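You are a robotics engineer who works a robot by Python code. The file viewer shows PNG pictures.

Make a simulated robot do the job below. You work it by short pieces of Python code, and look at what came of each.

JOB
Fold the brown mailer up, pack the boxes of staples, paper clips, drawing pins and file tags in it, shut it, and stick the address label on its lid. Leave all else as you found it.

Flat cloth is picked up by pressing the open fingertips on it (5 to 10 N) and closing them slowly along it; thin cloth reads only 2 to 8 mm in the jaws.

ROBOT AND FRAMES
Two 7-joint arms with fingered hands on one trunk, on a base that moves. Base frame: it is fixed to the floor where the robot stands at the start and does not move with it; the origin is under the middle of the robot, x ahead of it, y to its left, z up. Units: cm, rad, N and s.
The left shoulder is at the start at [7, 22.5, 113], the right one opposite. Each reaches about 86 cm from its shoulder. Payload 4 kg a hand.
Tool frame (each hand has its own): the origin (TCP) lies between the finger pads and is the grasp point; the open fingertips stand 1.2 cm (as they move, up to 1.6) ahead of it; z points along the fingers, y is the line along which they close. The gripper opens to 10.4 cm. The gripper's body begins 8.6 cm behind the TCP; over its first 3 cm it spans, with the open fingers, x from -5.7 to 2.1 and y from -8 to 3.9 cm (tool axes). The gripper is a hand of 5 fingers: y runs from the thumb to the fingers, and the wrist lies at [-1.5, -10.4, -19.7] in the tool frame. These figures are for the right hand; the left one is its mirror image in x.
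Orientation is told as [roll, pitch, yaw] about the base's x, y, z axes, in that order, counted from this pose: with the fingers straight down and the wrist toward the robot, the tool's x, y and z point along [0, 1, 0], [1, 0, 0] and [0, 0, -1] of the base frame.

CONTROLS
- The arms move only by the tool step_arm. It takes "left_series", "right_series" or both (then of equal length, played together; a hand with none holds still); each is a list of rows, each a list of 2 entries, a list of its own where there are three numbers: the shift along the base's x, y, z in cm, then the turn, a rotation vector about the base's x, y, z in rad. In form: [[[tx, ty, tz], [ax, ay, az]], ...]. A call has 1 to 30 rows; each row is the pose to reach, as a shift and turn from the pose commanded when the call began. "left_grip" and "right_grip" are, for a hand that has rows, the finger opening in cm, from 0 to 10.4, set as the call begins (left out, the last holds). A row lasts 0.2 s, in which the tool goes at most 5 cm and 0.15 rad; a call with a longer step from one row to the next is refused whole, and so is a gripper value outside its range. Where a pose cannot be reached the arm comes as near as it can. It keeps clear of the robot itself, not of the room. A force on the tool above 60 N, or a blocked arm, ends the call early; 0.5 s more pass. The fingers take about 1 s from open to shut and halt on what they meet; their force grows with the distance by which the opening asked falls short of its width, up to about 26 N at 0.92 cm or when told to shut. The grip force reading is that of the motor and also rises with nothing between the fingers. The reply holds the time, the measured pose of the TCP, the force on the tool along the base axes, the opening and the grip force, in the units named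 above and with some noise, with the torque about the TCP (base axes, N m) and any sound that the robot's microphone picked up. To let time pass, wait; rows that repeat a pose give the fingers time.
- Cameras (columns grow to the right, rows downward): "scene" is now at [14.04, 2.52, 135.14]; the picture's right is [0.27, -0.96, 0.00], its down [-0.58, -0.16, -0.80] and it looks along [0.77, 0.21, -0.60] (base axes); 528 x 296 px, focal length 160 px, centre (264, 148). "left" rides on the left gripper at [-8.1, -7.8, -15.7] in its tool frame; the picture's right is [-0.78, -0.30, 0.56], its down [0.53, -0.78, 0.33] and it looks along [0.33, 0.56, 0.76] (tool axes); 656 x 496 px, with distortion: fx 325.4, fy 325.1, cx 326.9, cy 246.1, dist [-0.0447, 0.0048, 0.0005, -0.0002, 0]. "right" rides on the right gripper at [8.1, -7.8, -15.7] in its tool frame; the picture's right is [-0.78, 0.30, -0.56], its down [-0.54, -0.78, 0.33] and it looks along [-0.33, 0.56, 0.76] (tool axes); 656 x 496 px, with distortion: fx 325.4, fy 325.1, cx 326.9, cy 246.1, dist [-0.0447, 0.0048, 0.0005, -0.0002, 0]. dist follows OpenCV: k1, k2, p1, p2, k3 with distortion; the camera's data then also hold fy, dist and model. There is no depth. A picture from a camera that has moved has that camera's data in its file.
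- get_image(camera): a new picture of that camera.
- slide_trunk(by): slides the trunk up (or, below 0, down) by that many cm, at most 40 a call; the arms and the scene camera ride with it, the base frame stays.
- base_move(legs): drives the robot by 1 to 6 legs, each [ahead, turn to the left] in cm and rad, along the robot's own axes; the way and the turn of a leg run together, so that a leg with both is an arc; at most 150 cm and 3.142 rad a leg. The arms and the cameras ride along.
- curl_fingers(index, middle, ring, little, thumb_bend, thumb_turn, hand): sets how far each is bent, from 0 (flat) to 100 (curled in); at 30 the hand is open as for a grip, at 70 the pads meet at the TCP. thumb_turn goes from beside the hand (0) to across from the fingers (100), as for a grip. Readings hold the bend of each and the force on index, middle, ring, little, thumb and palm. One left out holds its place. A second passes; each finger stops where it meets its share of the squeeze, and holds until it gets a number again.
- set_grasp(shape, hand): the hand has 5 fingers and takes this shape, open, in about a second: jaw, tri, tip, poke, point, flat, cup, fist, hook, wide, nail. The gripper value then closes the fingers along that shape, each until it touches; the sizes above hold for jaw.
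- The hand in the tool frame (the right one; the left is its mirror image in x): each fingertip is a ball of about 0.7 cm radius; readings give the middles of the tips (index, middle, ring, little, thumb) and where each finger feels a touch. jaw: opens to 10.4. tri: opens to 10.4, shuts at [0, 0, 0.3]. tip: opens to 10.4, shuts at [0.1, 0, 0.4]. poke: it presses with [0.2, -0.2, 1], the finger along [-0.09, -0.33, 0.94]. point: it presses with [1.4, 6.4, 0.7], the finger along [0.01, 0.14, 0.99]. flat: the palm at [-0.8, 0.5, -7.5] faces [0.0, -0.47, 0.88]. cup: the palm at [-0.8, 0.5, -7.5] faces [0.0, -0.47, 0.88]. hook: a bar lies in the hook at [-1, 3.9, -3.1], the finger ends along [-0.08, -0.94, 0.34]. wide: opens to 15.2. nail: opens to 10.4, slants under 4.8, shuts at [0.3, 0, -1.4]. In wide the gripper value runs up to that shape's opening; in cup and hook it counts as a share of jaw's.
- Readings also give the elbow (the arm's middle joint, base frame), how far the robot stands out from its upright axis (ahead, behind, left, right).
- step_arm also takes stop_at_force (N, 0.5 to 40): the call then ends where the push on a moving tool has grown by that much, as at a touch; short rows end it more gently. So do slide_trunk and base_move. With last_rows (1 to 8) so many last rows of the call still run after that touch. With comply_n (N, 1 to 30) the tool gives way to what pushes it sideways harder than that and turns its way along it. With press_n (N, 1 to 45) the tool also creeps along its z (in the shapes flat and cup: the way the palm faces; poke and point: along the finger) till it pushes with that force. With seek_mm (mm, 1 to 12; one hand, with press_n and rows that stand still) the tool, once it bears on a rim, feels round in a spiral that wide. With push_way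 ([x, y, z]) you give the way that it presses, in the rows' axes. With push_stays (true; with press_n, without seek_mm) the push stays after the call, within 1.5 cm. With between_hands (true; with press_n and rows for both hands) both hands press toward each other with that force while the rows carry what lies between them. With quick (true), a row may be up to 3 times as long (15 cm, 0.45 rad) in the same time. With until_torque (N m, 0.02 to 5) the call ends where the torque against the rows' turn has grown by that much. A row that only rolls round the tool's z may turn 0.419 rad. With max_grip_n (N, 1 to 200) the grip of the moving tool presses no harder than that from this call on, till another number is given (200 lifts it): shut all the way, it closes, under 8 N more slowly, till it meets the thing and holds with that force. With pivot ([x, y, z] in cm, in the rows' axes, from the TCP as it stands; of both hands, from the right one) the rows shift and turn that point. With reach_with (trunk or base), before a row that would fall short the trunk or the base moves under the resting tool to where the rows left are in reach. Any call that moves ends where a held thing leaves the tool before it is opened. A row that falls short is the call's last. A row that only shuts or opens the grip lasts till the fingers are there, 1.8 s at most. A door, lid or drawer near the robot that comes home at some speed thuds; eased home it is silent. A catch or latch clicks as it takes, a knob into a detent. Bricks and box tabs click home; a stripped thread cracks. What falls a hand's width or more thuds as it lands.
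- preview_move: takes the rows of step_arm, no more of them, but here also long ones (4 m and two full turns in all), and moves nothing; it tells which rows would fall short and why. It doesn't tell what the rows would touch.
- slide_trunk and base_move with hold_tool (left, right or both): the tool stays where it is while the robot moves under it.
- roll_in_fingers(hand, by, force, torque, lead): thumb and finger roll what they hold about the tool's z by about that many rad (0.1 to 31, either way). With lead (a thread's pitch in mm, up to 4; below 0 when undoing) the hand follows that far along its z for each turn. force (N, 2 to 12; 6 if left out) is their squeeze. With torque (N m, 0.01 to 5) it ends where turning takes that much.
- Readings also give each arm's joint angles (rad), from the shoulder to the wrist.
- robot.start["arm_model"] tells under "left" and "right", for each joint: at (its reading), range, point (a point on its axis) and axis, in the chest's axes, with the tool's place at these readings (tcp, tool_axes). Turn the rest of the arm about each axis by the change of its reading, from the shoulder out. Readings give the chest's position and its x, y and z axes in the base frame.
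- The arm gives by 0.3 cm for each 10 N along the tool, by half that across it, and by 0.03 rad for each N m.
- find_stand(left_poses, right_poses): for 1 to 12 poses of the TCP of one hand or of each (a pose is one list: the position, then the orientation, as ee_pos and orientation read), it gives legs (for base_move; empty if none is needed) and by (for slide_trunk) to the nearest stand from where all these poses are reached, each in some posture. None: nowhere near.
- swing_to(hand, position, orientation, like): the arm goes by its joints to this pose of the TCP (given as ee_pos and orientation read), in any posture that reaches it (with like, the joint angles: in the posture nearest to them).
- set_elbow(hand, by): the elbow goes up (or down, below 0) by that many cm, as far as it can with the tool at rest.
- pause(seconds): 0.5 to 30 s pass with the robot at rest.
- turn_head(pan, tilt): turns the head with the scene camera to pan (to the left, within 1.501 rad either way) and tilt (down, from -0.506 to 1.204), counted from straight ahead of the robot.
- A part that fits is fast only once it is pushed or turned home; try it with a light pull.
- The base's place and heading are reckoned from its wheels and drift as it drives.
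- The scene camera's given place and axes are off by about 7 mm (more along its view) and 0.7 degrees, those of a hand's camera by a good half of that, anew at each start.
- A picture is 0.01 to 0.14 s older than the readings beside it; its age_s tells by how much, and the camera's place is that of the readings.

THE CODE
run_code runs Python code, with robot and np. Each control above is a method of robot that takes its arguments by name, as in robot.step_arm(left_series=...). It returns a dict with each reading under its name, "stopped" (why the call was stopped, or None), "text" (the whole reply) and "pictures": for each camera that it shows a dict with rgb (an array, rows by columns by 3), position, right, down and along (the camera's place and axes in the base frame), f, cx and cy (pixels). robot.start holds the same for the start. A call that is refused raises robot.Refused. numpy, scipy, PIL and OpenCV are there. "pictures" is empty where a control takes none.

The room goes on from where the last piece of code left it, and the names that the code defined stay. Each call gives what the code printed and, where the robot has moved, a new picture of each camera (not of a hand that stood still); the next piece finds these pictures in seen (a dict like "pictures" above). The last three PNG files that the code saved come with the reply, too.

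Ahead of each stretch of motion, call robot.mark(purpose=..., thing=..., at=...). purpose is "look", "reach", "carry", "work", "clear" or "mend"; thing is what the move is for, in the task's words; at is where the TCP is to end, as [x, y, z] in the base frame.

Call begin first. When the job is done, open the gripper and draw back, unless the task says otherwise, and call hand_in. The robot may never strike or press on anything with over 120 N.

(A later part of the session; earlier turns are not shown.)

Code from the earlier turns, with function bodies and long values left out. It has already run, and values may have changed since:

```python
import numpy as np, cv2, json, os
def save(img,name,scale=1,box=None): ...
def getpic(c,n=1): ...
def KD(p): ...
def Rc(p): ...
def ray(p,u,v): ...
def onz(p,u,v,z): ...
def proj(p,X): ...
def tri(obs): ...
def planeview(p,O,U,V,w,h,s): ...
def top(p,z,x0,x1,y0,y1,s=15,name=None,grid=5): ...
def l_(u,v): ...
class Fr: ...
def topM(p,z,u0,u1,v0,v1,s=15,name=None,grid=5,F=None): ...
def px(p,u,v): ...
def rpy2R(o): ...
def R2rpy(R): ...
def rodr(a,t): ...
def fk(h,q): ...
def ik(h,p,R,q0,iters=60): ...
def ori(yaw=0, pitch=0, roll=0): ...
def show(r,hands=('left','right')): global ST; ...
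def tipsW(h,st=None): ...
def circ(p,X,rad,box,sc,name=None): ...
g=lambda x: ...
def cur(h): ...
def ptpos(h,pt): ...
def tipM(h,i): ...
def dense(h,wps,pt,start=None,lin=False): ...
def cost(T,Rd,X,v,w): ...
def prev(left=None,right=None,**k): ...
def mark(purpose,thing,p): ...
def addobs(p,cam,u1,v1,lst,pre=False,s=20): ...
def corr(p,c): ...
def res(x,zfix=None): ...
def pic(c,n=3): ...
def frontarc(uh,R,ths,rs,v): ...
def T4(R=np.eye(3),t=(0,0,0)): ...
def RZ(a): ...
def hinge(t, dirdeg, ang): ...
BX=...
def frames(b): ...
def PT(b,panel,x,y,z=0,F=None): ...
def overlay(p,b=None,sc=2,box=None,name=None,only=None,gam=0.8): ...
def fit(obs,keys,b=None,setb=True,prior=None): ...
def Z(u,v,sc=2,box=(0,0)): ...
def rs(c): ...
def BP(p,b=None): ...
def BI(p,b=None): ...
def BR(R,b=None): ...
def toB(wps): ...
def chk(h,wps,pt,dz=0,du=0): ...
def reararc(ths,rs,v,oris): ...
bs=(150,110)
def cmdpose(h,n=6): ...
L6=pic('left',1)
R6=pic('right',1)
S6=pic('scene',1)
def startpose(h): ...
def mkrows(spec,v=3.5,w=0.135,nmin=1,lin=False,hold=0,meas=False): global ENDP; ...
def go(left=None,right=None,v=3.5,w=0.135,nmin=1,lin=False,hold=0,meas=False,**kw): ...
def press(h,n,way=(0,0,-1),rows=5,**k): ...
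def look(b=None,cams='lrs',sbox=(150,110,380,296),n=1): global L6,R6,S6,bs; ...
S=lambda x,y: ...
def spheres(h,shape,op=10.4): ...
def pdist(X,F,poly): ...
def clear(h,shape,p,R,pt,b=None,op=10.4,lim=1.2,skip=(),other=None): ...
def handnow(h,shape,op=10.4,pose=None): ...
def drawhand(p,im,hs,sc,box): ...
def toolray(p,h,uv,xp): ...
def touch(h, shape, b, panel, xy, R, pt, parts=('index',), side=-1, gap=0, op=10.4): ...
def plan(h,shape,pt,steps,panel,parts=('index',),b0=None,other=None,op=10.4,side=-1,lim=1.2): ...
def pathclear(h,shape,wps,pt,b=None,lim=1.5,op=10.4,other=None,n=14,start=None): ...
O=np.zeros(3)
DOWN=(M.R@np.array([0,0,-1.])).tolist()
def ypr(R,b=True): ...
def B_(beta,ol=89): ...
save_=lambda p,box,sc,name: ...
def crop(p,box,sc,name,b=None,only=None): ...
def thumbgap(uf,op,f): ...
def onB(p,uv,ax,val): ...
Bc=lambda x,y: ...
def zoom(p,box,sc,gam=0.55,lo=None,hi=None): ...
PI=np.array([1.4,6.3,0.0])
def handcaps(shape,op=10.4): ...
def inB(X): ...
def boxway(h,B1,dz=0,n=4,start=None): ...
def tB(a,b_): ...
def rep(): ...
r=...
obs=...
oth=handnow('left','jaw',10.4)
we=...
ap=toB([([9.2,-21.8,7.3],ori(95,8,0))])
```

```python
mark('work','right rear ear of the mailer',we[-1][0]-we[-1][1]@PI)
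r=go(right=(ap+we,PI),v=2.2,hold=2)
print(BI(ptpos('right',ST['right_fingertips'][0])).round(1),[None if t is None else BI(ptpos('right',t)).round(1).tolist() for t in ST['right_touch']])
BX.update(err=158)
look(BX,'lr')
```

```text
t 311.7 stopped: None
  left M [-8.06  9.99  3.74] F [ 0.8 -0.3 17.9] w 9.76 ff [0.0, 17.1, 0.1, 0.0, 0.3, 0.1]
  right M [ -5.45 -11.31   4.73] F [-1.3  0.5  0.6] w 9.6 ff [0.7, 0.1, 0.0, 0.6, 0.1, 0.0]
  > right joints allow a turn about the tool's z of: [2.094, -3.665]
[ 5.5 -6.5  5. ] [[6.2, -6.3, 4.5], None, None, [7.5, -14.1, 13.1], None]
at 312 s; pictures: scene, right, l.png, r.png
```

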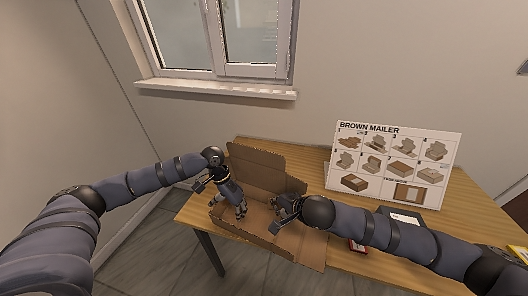

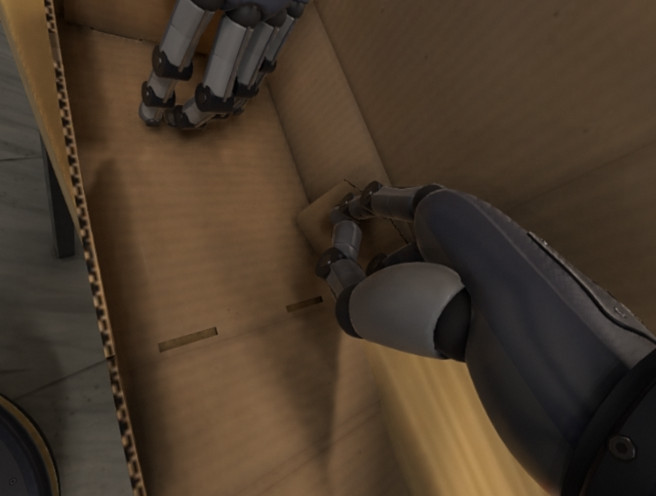

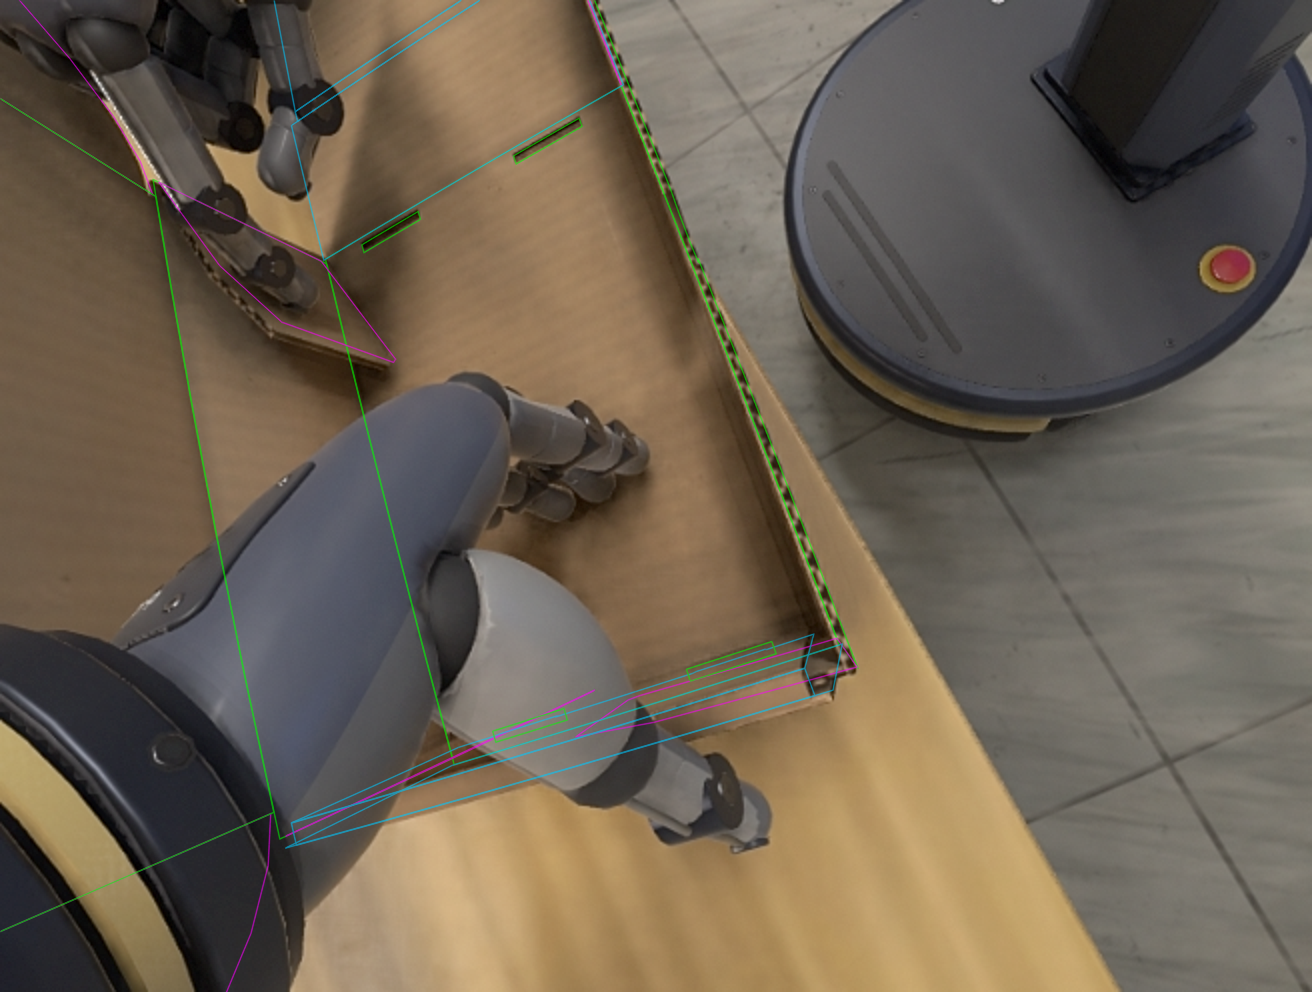

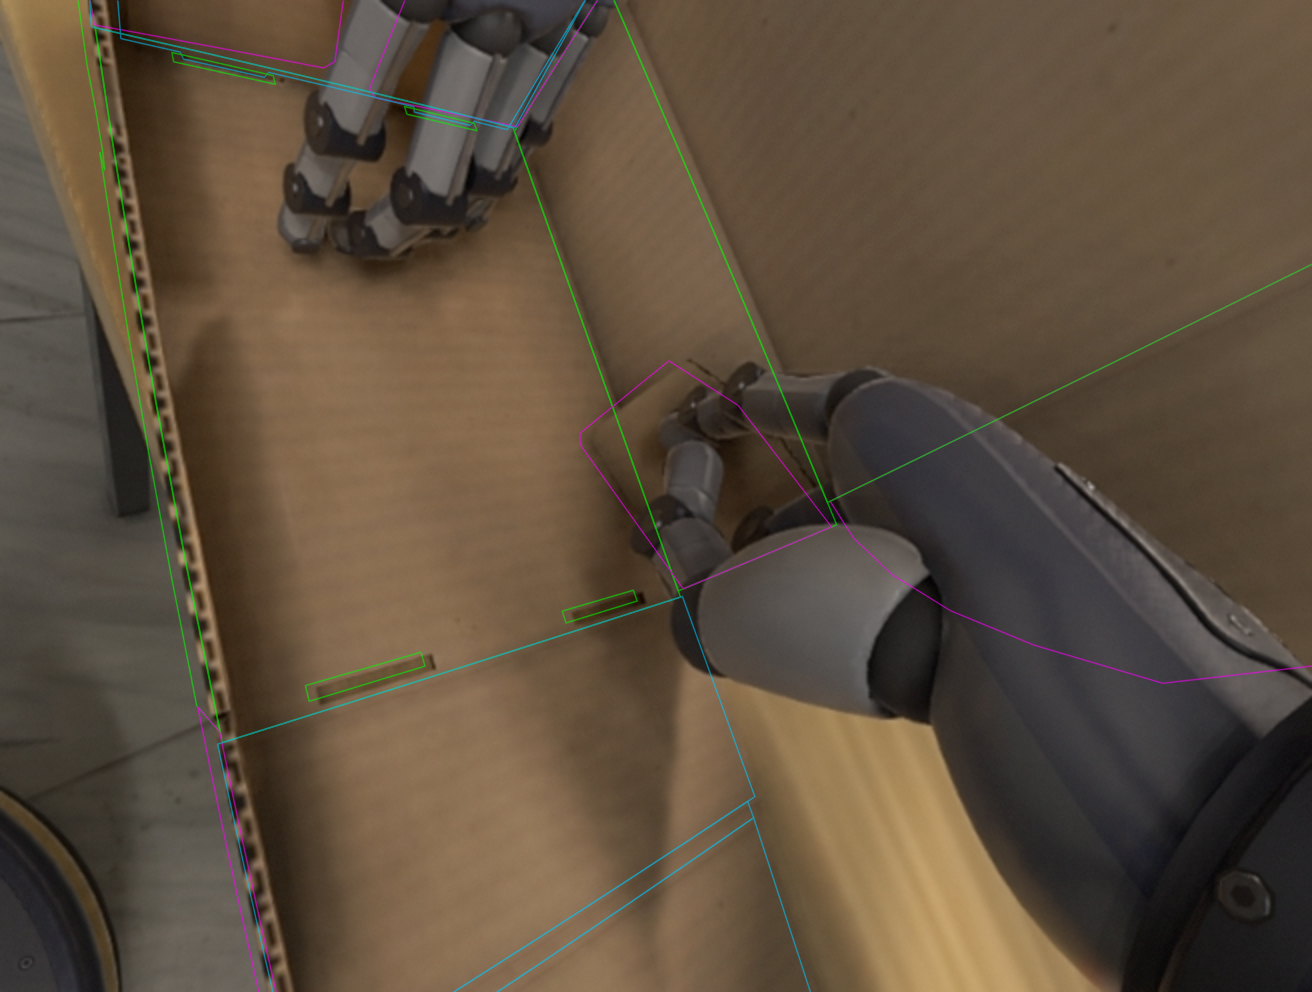

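```python
BX.update(err=88)
wf=plan('right','point0',PI,[({'efr':0},(5.4,-4.8),(82,10,0),0.8),({'efr':25},(5.4,-4.8),(82,8,0)),({'efr':55},(5.4,-4.8),(84,5,0)),({'efr':90},(5.4,-4.8),(87,2,0)),({'efr':125},(5.4,-4.8),(90,-2,0)),({'efr':160},(5.4,-4.8),(92,-4,0))],'efr',other=oth)
rel=toB([([3.0,-8.8,5],ori(53,4,0)),([1.9,-12.5,5],ori(62,6,0)),([-1.5,-17.5,5.5],ori(72,9,0)),([-6,-20.3,5.5],ori(79,11,0)),([-9.8,-19.8,5],ori(82,11,0))])
chk('right',rel+wf,PI);pathclear('right','point0',rel+wf[:1],PI,other=oth,b={**BX,'err':120})
```

```text
{'efr': 0} [ -9.9 -16.6   4.7] {'index/efr': 0.8}
{'efr': 25} [ -6.6 -16.4   5. ] {'index/efr': -0.0}
{'efr': 55} [ -4.2 -15.    5.2] {'index/efr': -0.0}
{'efr': 90} [ -2.7 -12.    5.4] {'index/efr': -0.0}
{'efr': 125} [-3.3 -8.8  5.3] {'index/efr': -0.0}
{'efr': 160} [-5.5 -6.4  5.1] {'index/efr': -0.0, 'thumb/efr': 1.0}
['d35 m0.39', 'd33 m0.33', 'd31 m0.25', 'd29 m0.17', 'd27 m0.10', 'd27 m0.12', 'd30 m0.21', 'd33 m0.32', 'd36 m0.43', 'd38 m0.52', 'd38 m0.53']
clearance {'index/err': (-0.8, 0.11), 'thumb/err': (0.5, 0.04), 'palm/dr': (0.7, 0.04), 'fist/dr': (0.8, 0.04), 'fist/err': (1.4, 0.04), 'index/efr': (0.8, 0.96)}
at 312 s; pictures: none, as the robot has not moved
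```

```python
mark('work','right front ear of the mailer',wf[-1][0]-wf[-1][1]@PI)
r=go(right=(rel+wf,PI),v=2.4,hold=2)
print(BI(ptpos('right',ST['right_fingertips'][0])).round(1),[None if t is None else BI(ptpos('right',t)).round(1).tolist() for t in ST['right_touch']])
BX.update(efr=160)
look(BX,'lr')
```

```text
t 316.6 stopped: None
  left M [-8.06 10.01  3.77] F [-1.3  0.2 15.3] w 9.78 ff [0.0, 15.5, 0.0, 0.0, 0.3, 0.0]
  right M [-11.51 -11.04   5.51] F [ 0.3  0.1 -1.4] w 0.0 ff [0.7, 0.0, 0.1, 0.0, 0.0, 0.0]
  > right joints allow a turn about the tool's z of: [2.618, -3.142]
[-5.4 -6.4  5.1] [[-5.9, -5.8, 4.8], None, None, None, None]
at 317 s; pictures: scene, right, l.png, r.png
```

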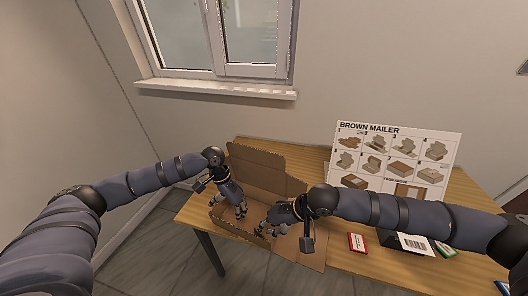

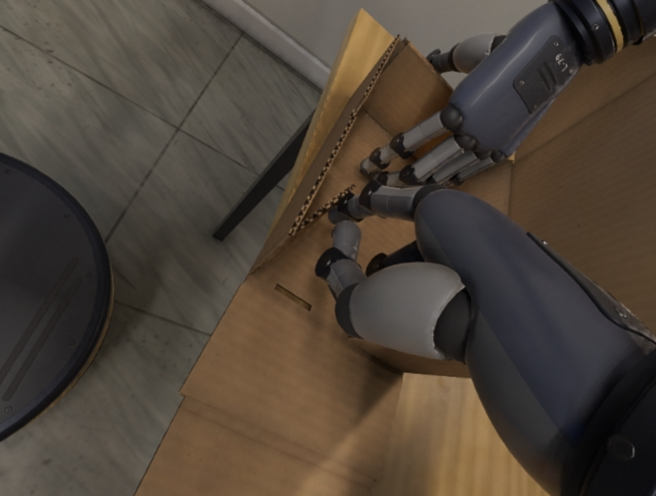

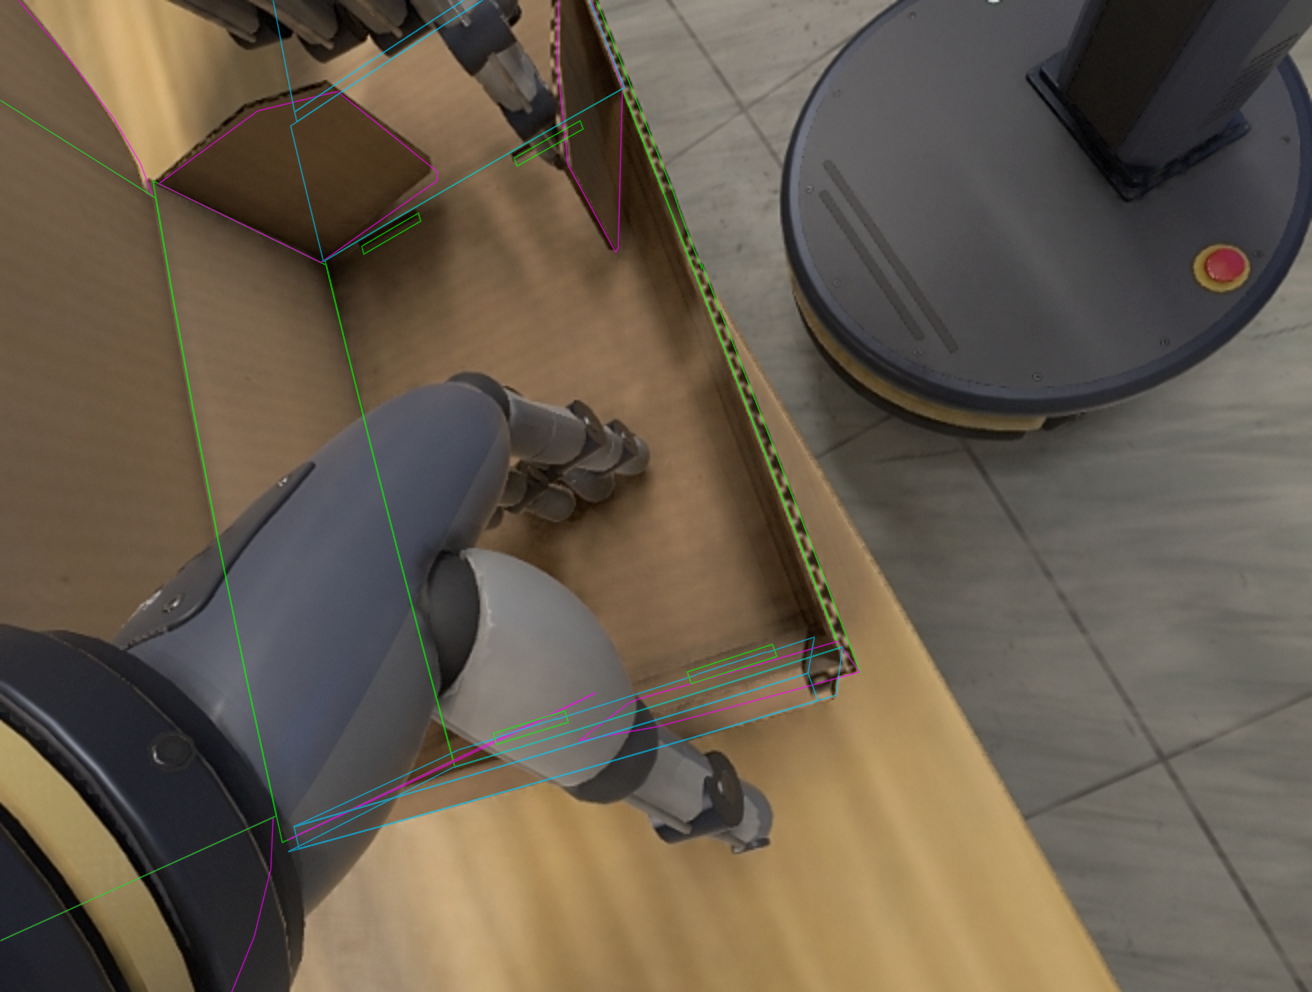

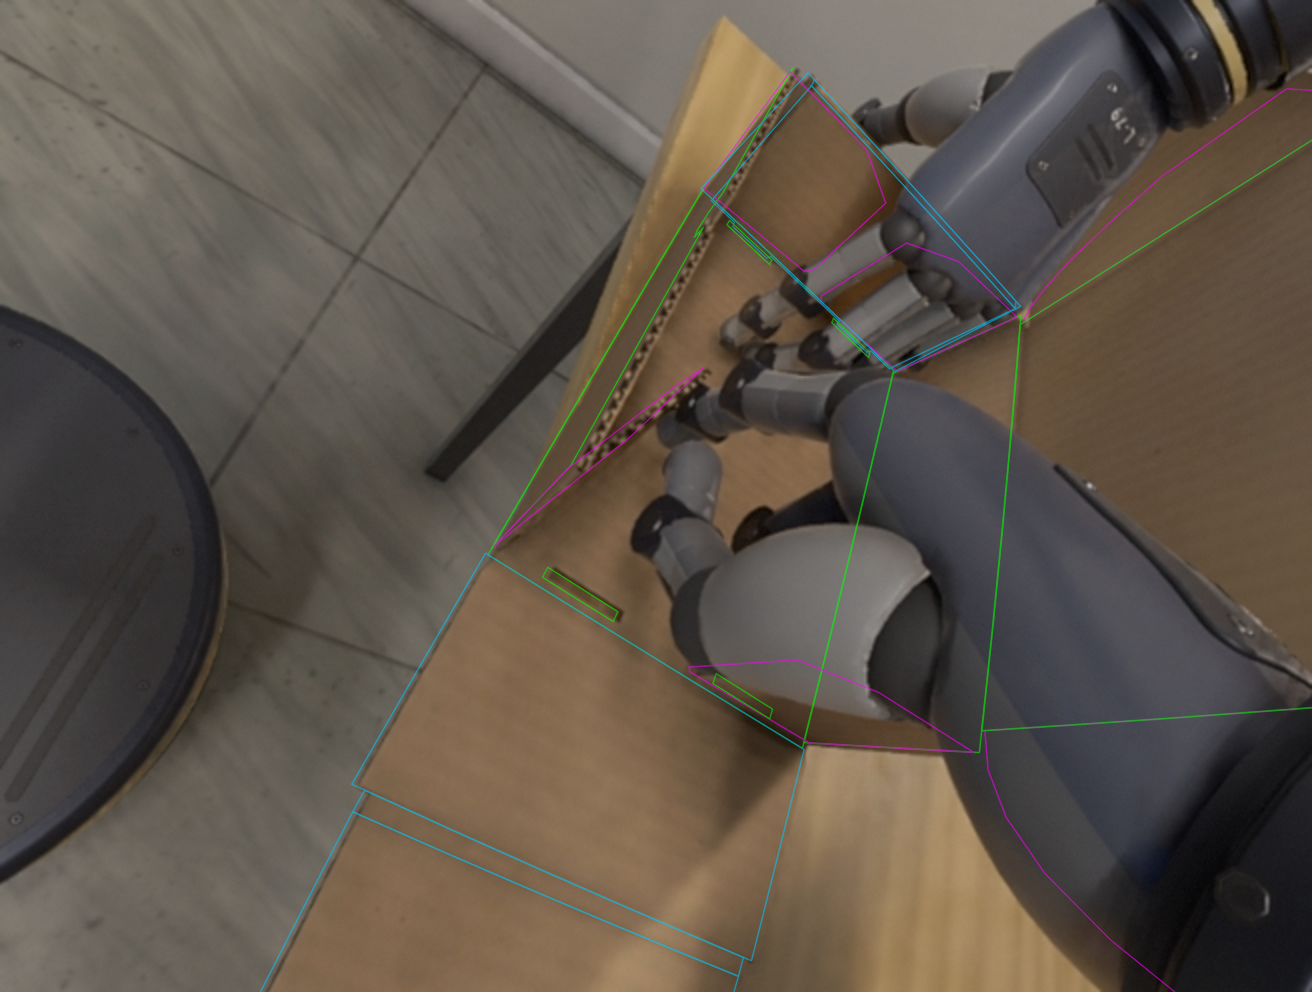

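```python
BX.update(efr=84,err=85,orr=0.3)
Be={**BX}
ww=plan('right','point0',PI,[({'orr':0},(6.2,-5.8),(46,44,0),0.35),({'orr':12},(5.8,-5.4),(48,42,0)),({'orr':28},(5.3,-4.6),(60,35,0)),({'orr':48},(5.2,-3.6),(76,25,0)),({'orr':68,'efr':88,'err':88},(5.2,-3.0),(88,16,0)),({'orr':86,'efr':90,'err':90},(5.2,-2.8),(90,10,0))],'ir',other=oth,lim=1.5)
print([np.round(w[0],1) for w in ww])
R_=ww[0][1];back=-(R_@[0,0.14,0.99]);back[2]=0;back/=np.linalg.norm(back)
rel=toB([([-3.2,-8.8,5.3],ori(90,-2,0)),([-2.2,-12.5,5.4],ori(86,4,0)),([-4,-19,6],ori(76,16,0)),([-8.5,-27,4.5],ori(58,33,0))])+[(ww[0][0]+back*4.5+[0,0,1.2],BR(ori(48,42,0))),(ww[0][0]+back*2.6+[0,0,-0.1],R_)]
print([BI(w[0]).round(1) for w in rel])
chk('right',rel+ww,PI);pathclear('right','point0',rel+ww[:1],PI,other=oth,b={**BX,'efr':120})
```

```text
{'orr': 0} [ -5.8 -26.1  -2.6] {'index/ir': 0.3, 'index/table': 0.5}
{'orr': 12} [ -5.4 -25.8   1. ] {'index/ir': -0.0, 'index/table': 0.6, 'fist/table': 1.3}
{'orr': 28} [ -4.6 -24.3   5.1] {'index/ir': -0.0}
{'orr': 48} [ -3.6 -21.4   9.5] {'index/ir': -0.0}
{'orr': 68, 'efr': 88, 'err': 88} [ -3.  -17.3  12.4] {'index/ir': -0.0}
{'orr': 86, 'efr': 90, 'err': 90} [ -2.8 -13.2  13.6] {'index/ir': -0.0}
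[array([-15.4, -24.1,  -2.6]), array([-15. , -23.8,   1. ]), array([-14. , -22.5,   5.1]), array([-12.5, -19.7,   9.5]), array([-11.3, -15.8,  12.4]), array([-10.6, -11.8,  13.6])]
[array([-3.2, -8.8,  5.3]), array([ -2.2, -12.5,   5.4]), array([ -4., -19.,   6.]), array([ -8.5, -27. ,   4.5]), array([ -8.9, -29.3,  -1.4]), array([ -7.6, -27.9,  -2.7])]
['d38 m0.52', 'd36 m0.43', 'd30 m0.21', 'd27 m0.13', 'd35 m0.33', 'd37 m0.40', 'd37 m0.49', 'd33 m0.34', 'd30 m0.21', 'd29 m0.20', 'd32 m0.30', 'd34 m0.36']
clearance {'index/efr': (-0.8, 0.07), 'thumb/efr': (0.3, 0.04), 'index/ir': (0.4, 1.0), 'index/table': (0.5, 1.0)}
at 317 s; pictures: none, as the robot has not moved
```

```python
ww[0]=(ww[0][0]+[-0.12,0,0],ww[0][1])
mark('work','right side wing of the mailer',ww[2][0]-ww[2][1]@PI)
r=go(right=(rel+ww[:3],PI),v=2.4)
print(BI(ptpos('right',ST['right_fingertips'][0])).round(1),[None if t is None else BI(ptpos('right',t)).round(1).tolist() for t in ST['right_touch']])
BX.update(orr=28)
look(BX)
```

```text
t 321.9 stopped: None
  left M [-8.1   9.99  3.78] F [ 1.5  0.2 15.3] w 9.73 ff [0.1, 15.1, 0.1, 0.0, 0.2, 0.1]
  right M [-16.1  -27.47   1.36] F [-0.3 -0.5  0.3] w 9.62 ff [1.1, 0.1, 0.0, 0.0, 0.0, 0.1]
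  > right joints allow a turn about the tool's z of: [1.396, -4.363]
[ -4.5 -24.4   4.9] [[-5.5, -25.7, 7.3], None, None, None, None]
at 322 s; pictures: scene, right, l.png, r.png, s.png
```

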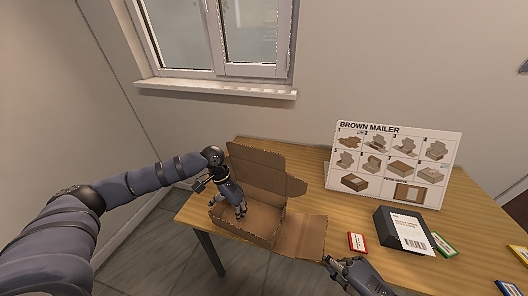

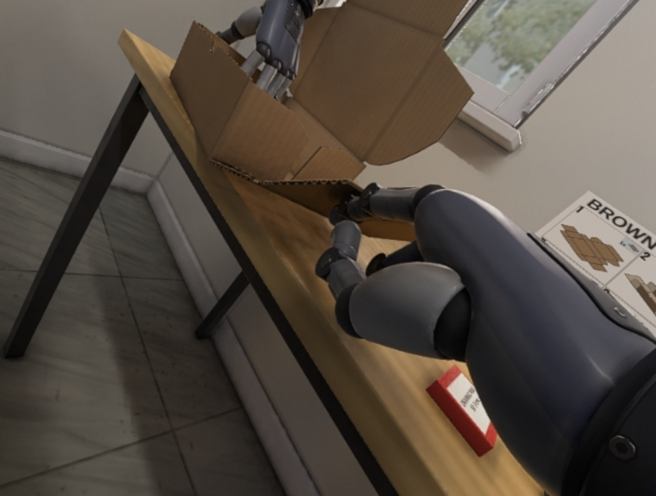

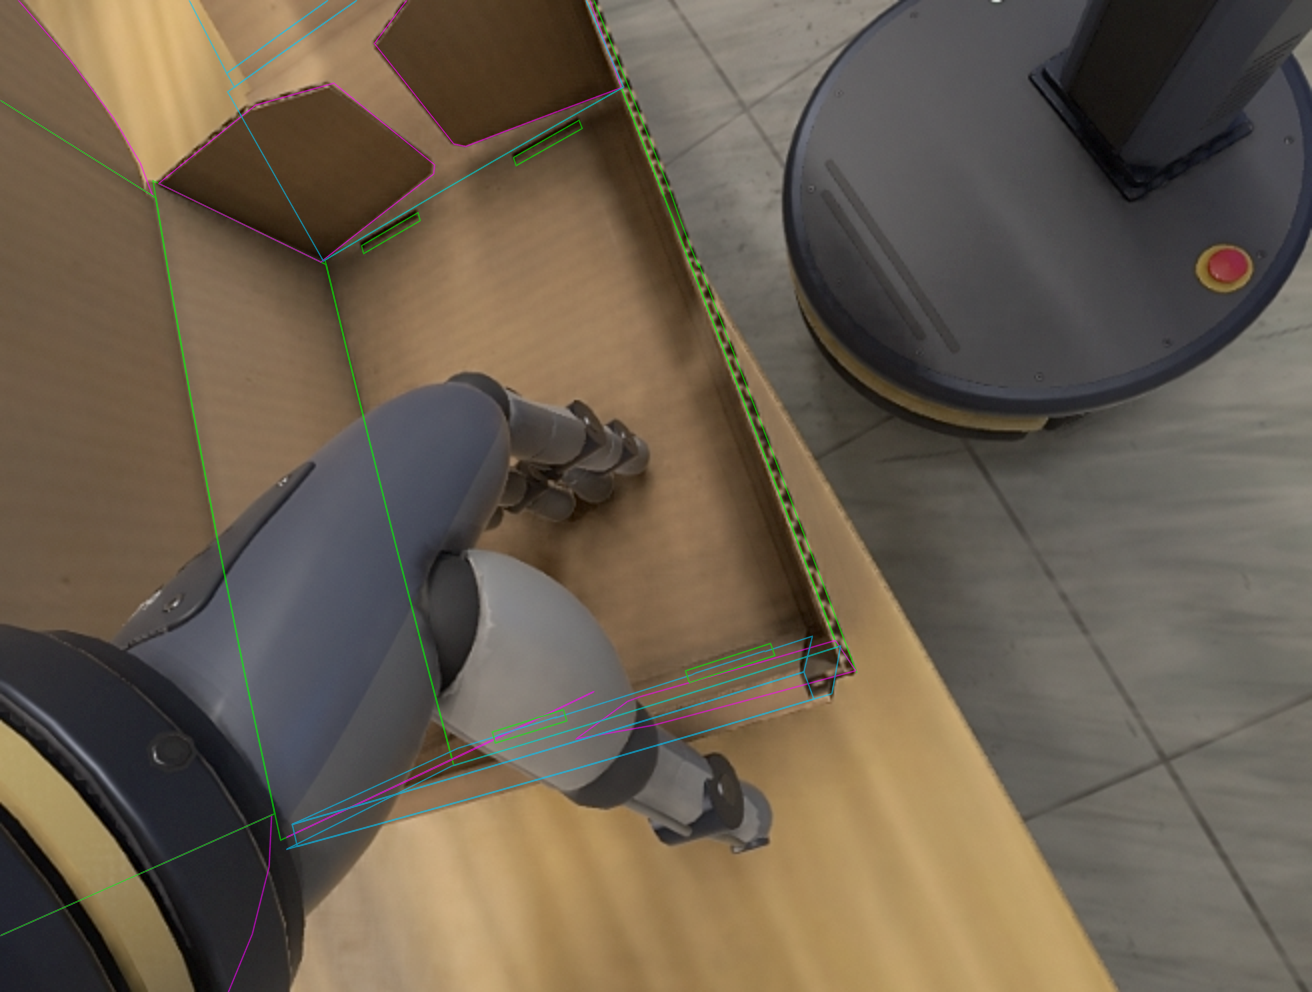

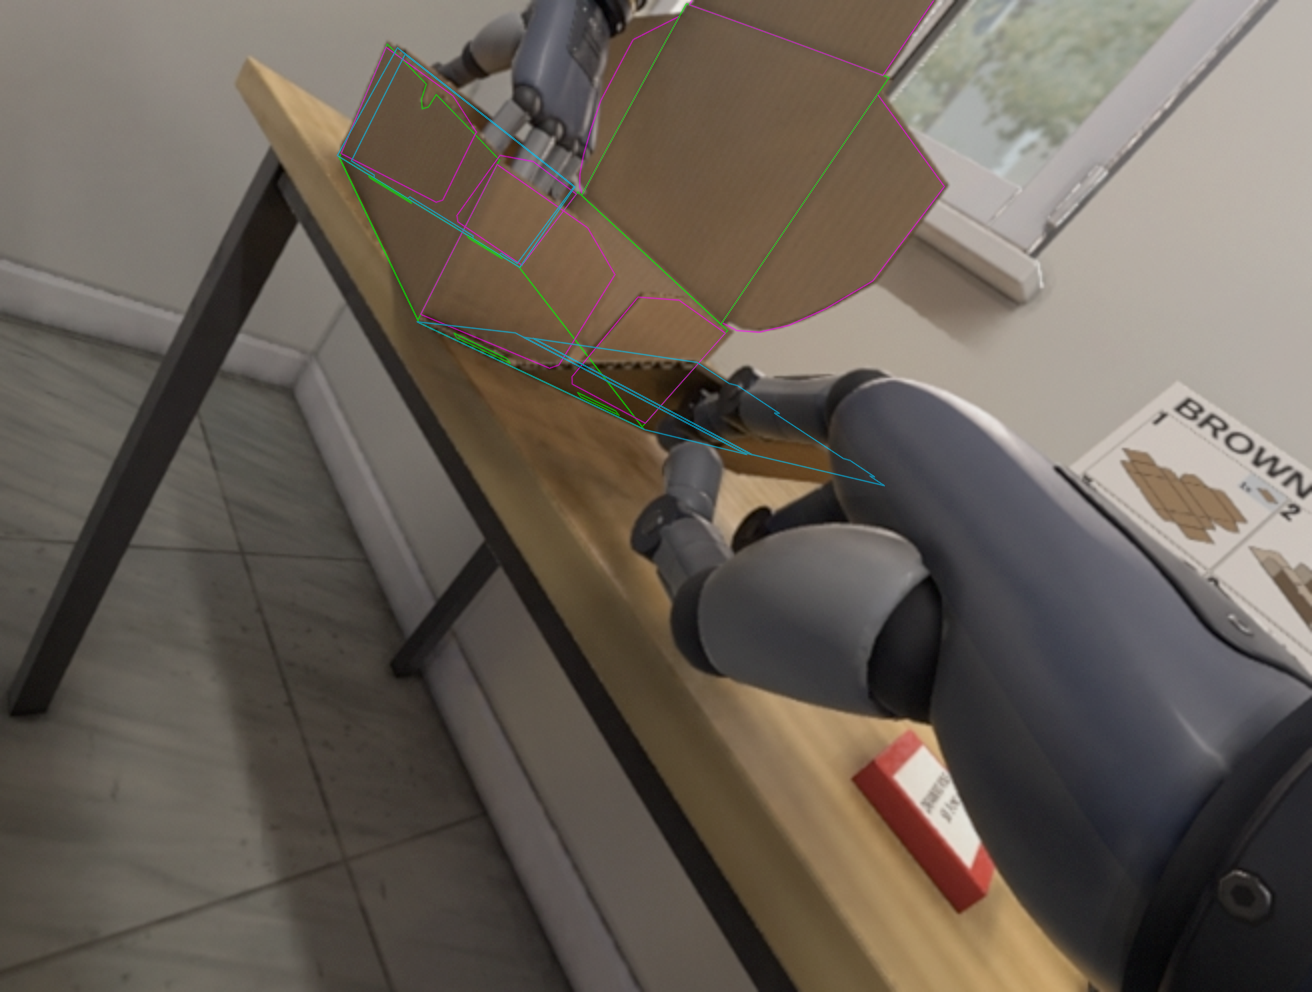

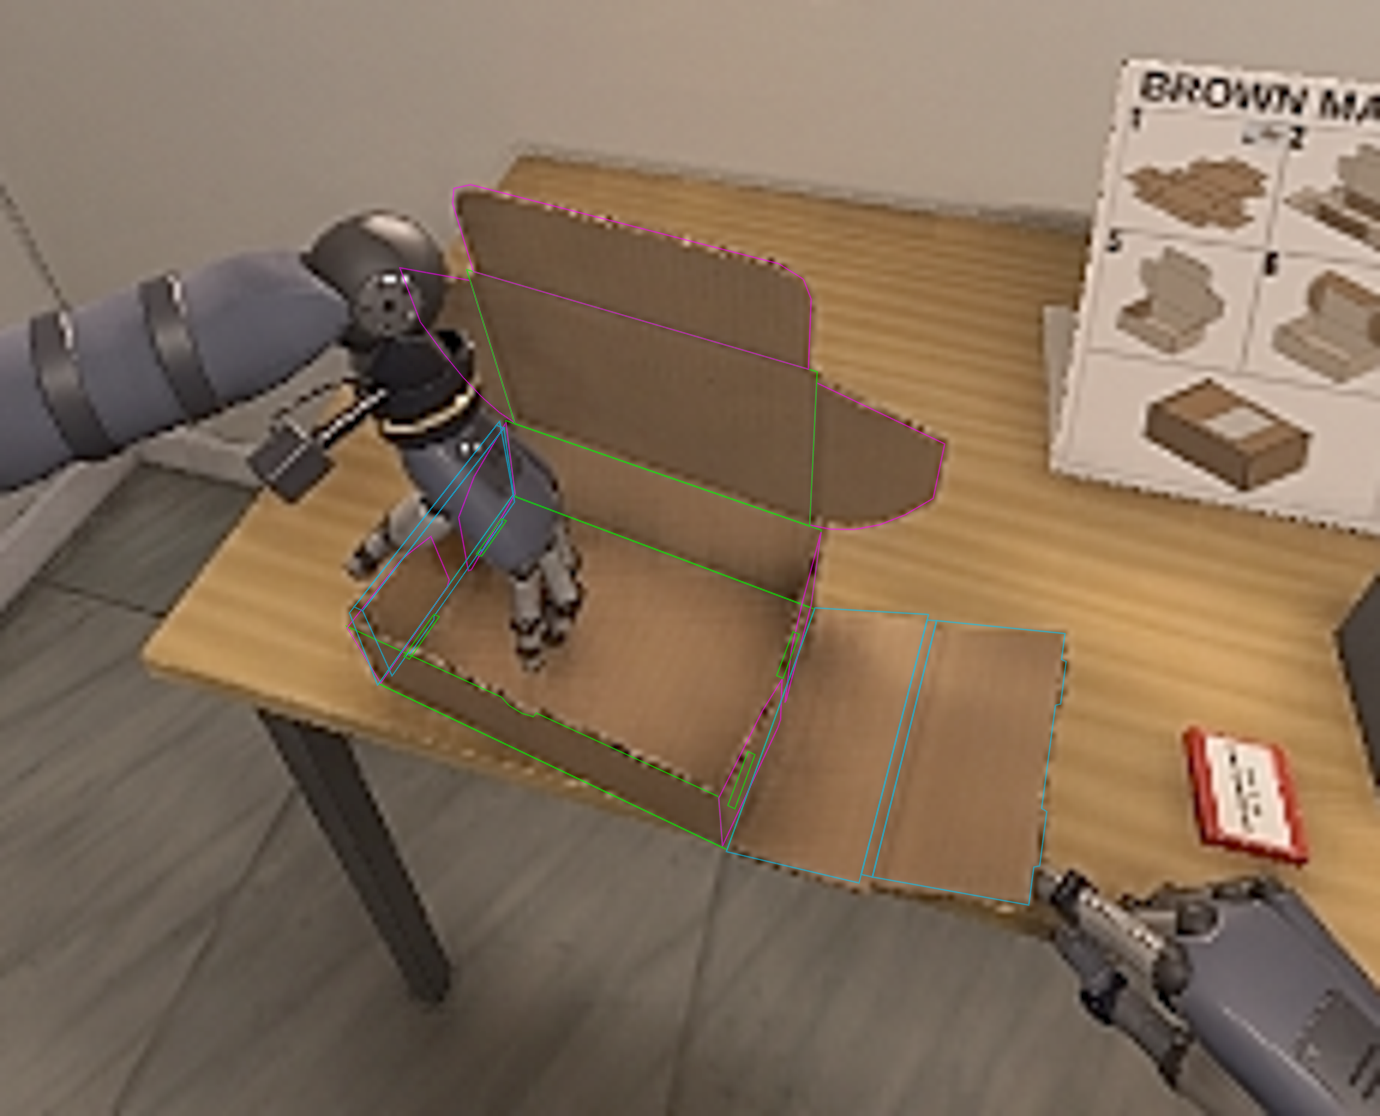

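```python
BX.update(orr=19,sr=9,ir=9)
obs=[(R6,'orr',(7.8,-7.75),Z(512,362)),(R6,'ir',(7.5,-7.03),Z(697,363)),(L6,'orr',(7.8,7.75),Z(243,104)),(S6,'orr',(7.8,-7.75),S(868,893)),(S6,'ir',(7.5,-7.03),S(1028,905))]
fit(obs,['orr','sr','ir'])
def W_(o,be,**k): return {'orr':o,'sr':be/2,'ir':be/2,**k}
ww=plan('right','point0',PI,[(W_(38,28),(4.9,-3.9),(72,28,0)),(W_(58,37,efr=86,err=86),(4.9,-3.2),(84,20,0)),(W_(75,42,efr=89,err=89),(5.0,-2.9),(90,14,0)),(W_(88,44,efr=90,err=90),(5.1,-2.8),(90,10,0))],'ir',other=oth,lim=1.8)
chk('right',ww,PI)
```

```text
{'orr': 20.62, 'sr': 14.11, 'ir': 0.27} res [4.2 2.1 3.3 0.5 0.4]
{'orr': 38, 'sr': 14.0, 'ir': 14.0} [ -3.9 -20.7   9.5] {'index/ir': -0.0}
{'orr': 58, 'sr': 18.5, 'ir': 18.5, 'efr': 86, 'err': 86} [ -3.2 -16.1  12.2] {'index/ir': -0.0}
{'orr': 75, 'sr': 21.0, 'ir': 21.0, 'efr': 89, 'err': 89} [ -2.9 -11.8  13. ] {'index/ir': -0.0}
{'orr': 88, 'sr': 22.0, 'ir': 22.0, 'efr': 90, 'err': 90} [-2.8 -8.7 12.8] {'index/ir': -0.0}
['d28 m0.16', 'd31 m0.26', 'd34 m0.37', 'd36 m0.43']
at 322 s; pictures: none, as the robot has not moved
```

```python
mark('work','right side wing of the mailer',ww[-1][0]-ww[-1][1]@PI)
r=go(right=(ww,PI),v=2.0)
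print(BI(ptpos('right',ST['right_fingertips'][0])).round(1),[None if t is None else BI(ptpos('right',t)).round(1).tolist() for t in ST['right_touch']])
BX.update(W_(88,44,efr=90,err=90))
look(BX)
```

```text
t 325.1 stopped: None
  left M [-8.07 10.02  3.79] F [-0.7 -0.4 16.1] w 9.73 ff [0.1, 16.0, 0.0, 0.1, 0.1, 0.1]
  right M [ -9.32 -13.7   11.7 ] F [-0.4 -1.6  1.3] w 0.02 ff [2.0, 0.0, 0.1, 0.0, 0.0, 0.0]
  > right joints allow a turn about the tool's z of: [2.618, -2.967]
[-2.6 -8.7 12.7] [[-2.2, -8.0, 12.4], None, None, None, None]
at 325 s; pictures: scene, right, l.png, r.png, s.png
```

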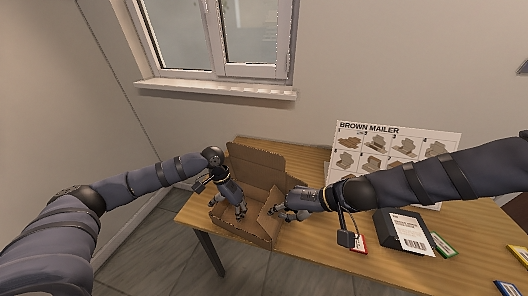

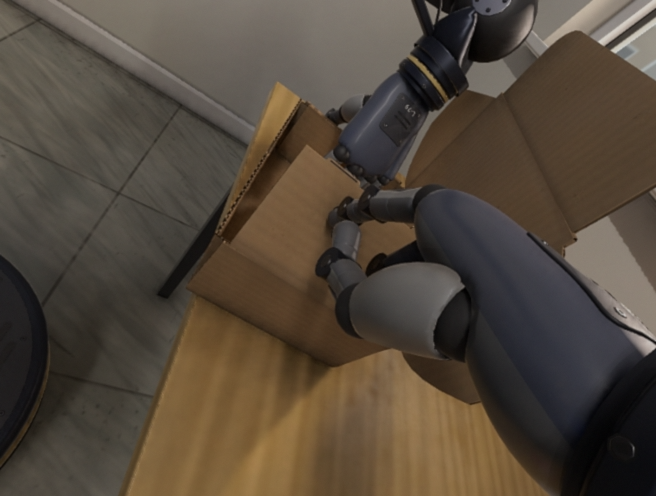

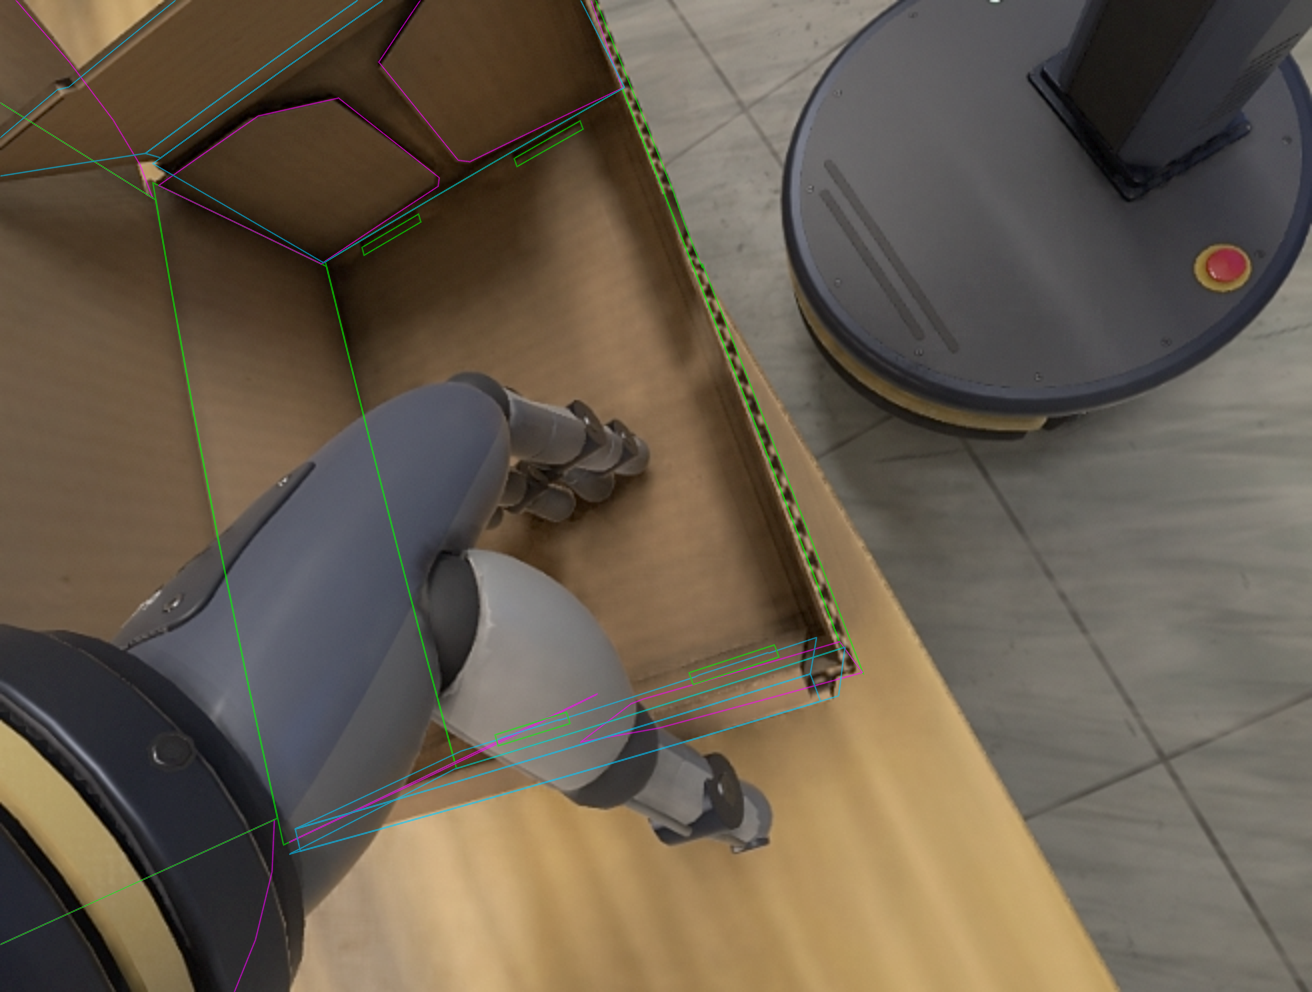

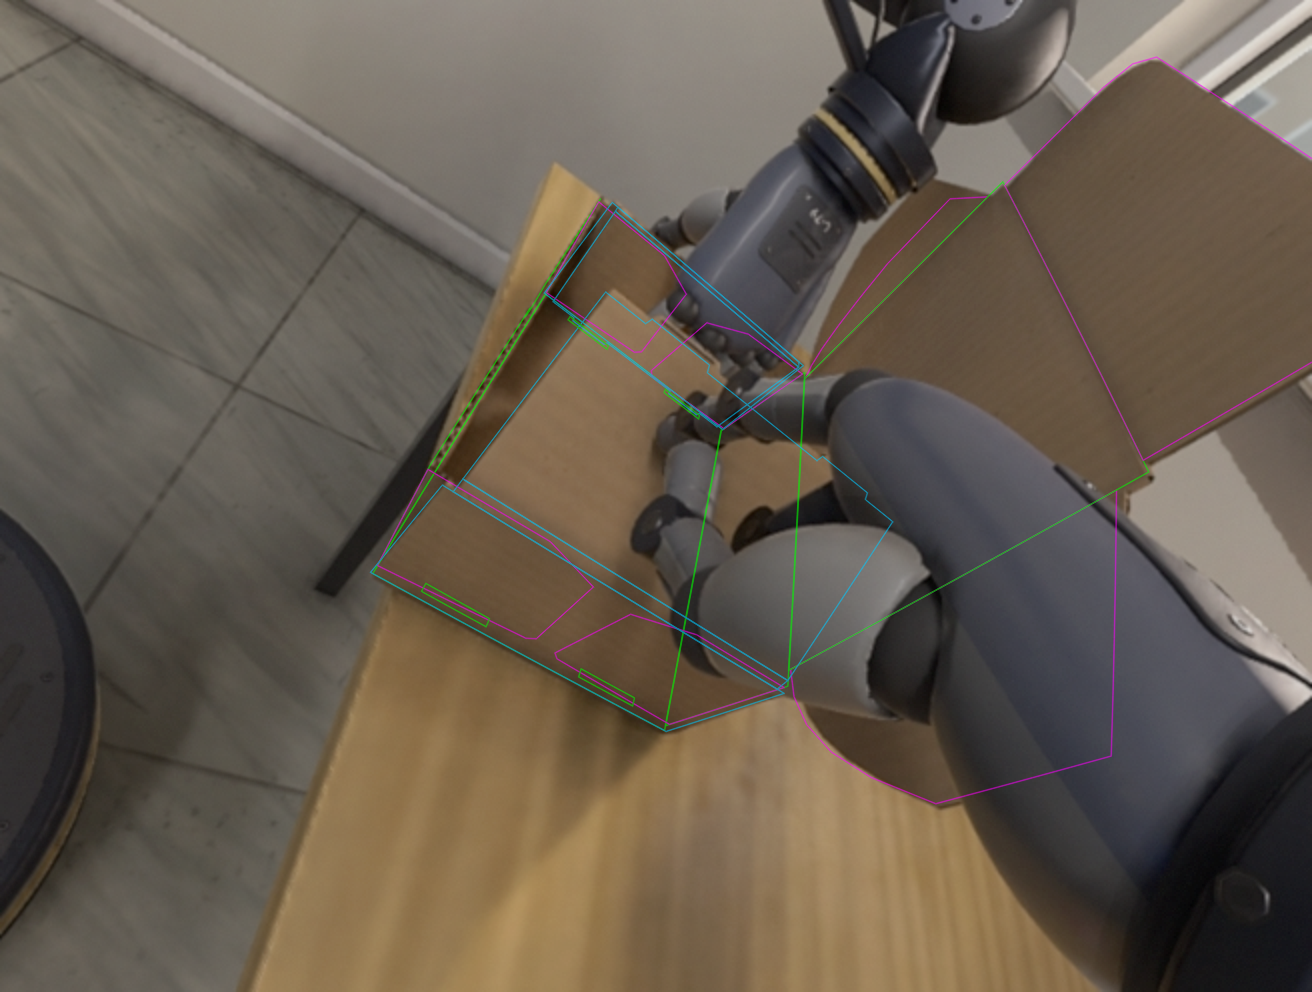

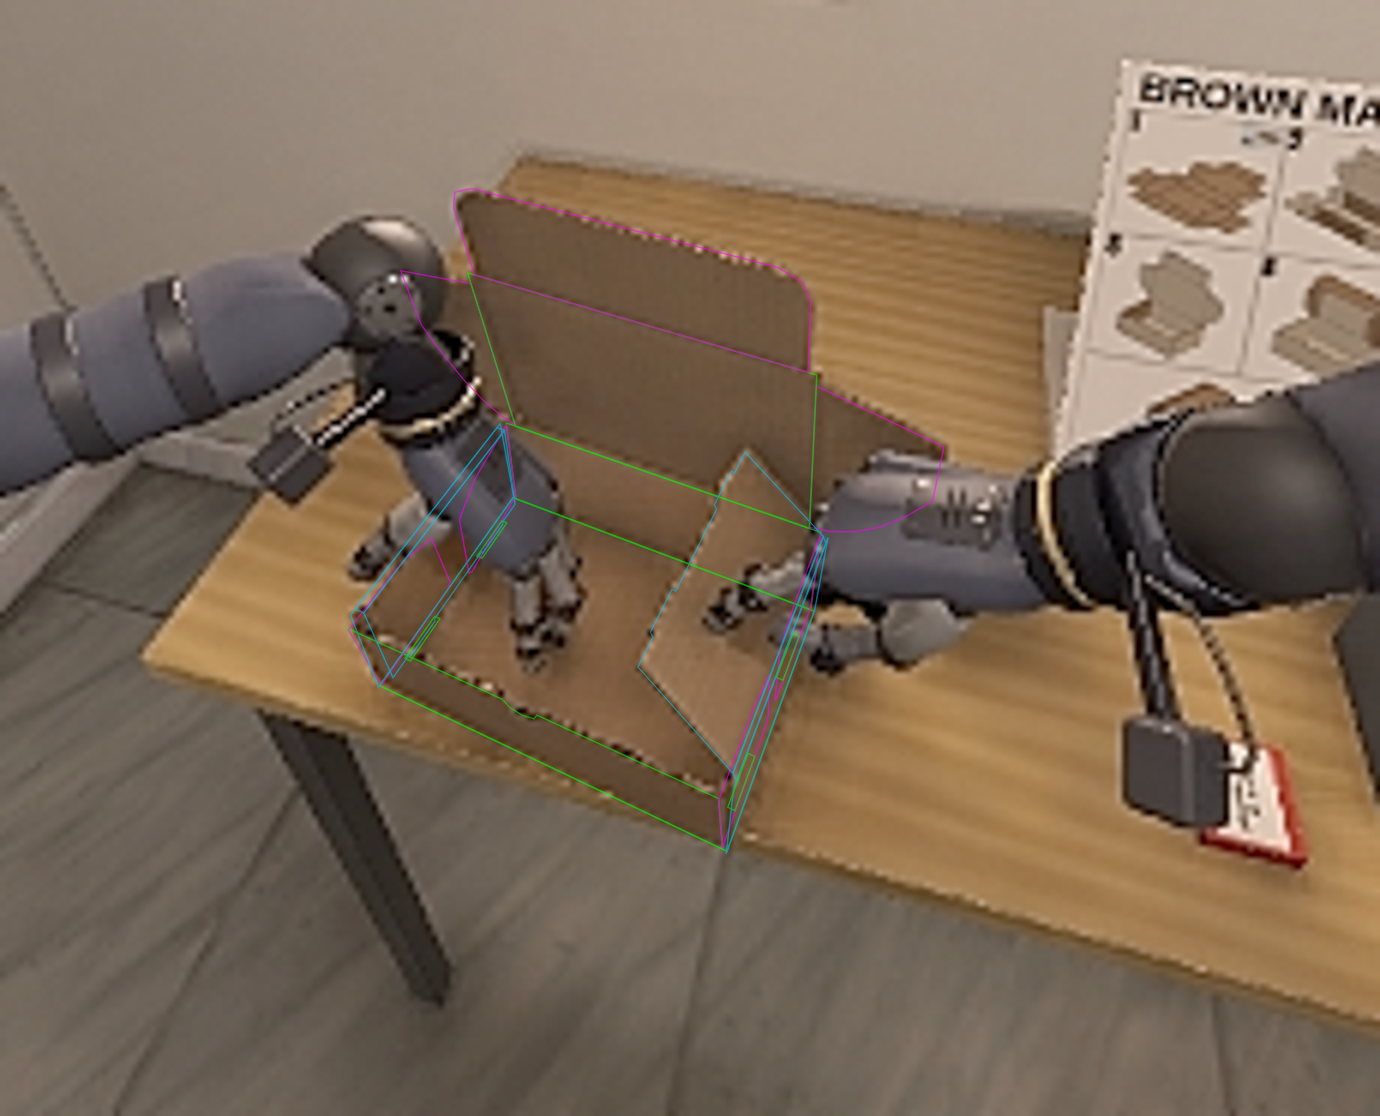

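```python
r=show(robot.set_grasp(shape='jaw',hand='right'))
print([BI(ptpos('right',t)).round(1).tolist() for t in ST['right_fingertips']])
J3=np.array([0,2.3,0.35])
w1_=toB([([-1.7,-8.9,12.3],ori(90,13,3)),([-1.6,-8.8,10.3],ori(90,15,4))])
for w in w1_: print(clear('right','jaw',*w,J3,{**BX,**W_(89,66)},op=3.2,other=oth,lim=1.5))
chk('right',w1_,J3)
look(BX,'r')
```

```text
t 328.1 stopped: None
  left M [-8.07 10.01  3.78] F [ 0.4  0.1 15.5] w 9.73 ff [0.0, 14.6, 0.0, 0.0, 0.1, 0.0]
  right M [ -9.33 -13.58  11.83] F [-1.  -0.6  1.4] w 9.57 ff [1.8, 0.0, 0.1, 0.0, 0.1, 0.0]
[[-2.0, -9.1, 12.5], [-0.2, -9.4, 12.4], [1.4, -9.4, 12.7], [3.1, -10.5, 14.1], [-1.4, -20.1, 10.6]]
{}
{'ftip/ir': -0.3, 'ttip/orr': 1.3, 'ttip/sr': 1.3, 'ttip/ir': 1.4}
['d38 m0.20', 'd39 m0.24']
at 328 s; pictures: scene, right, r.png
```

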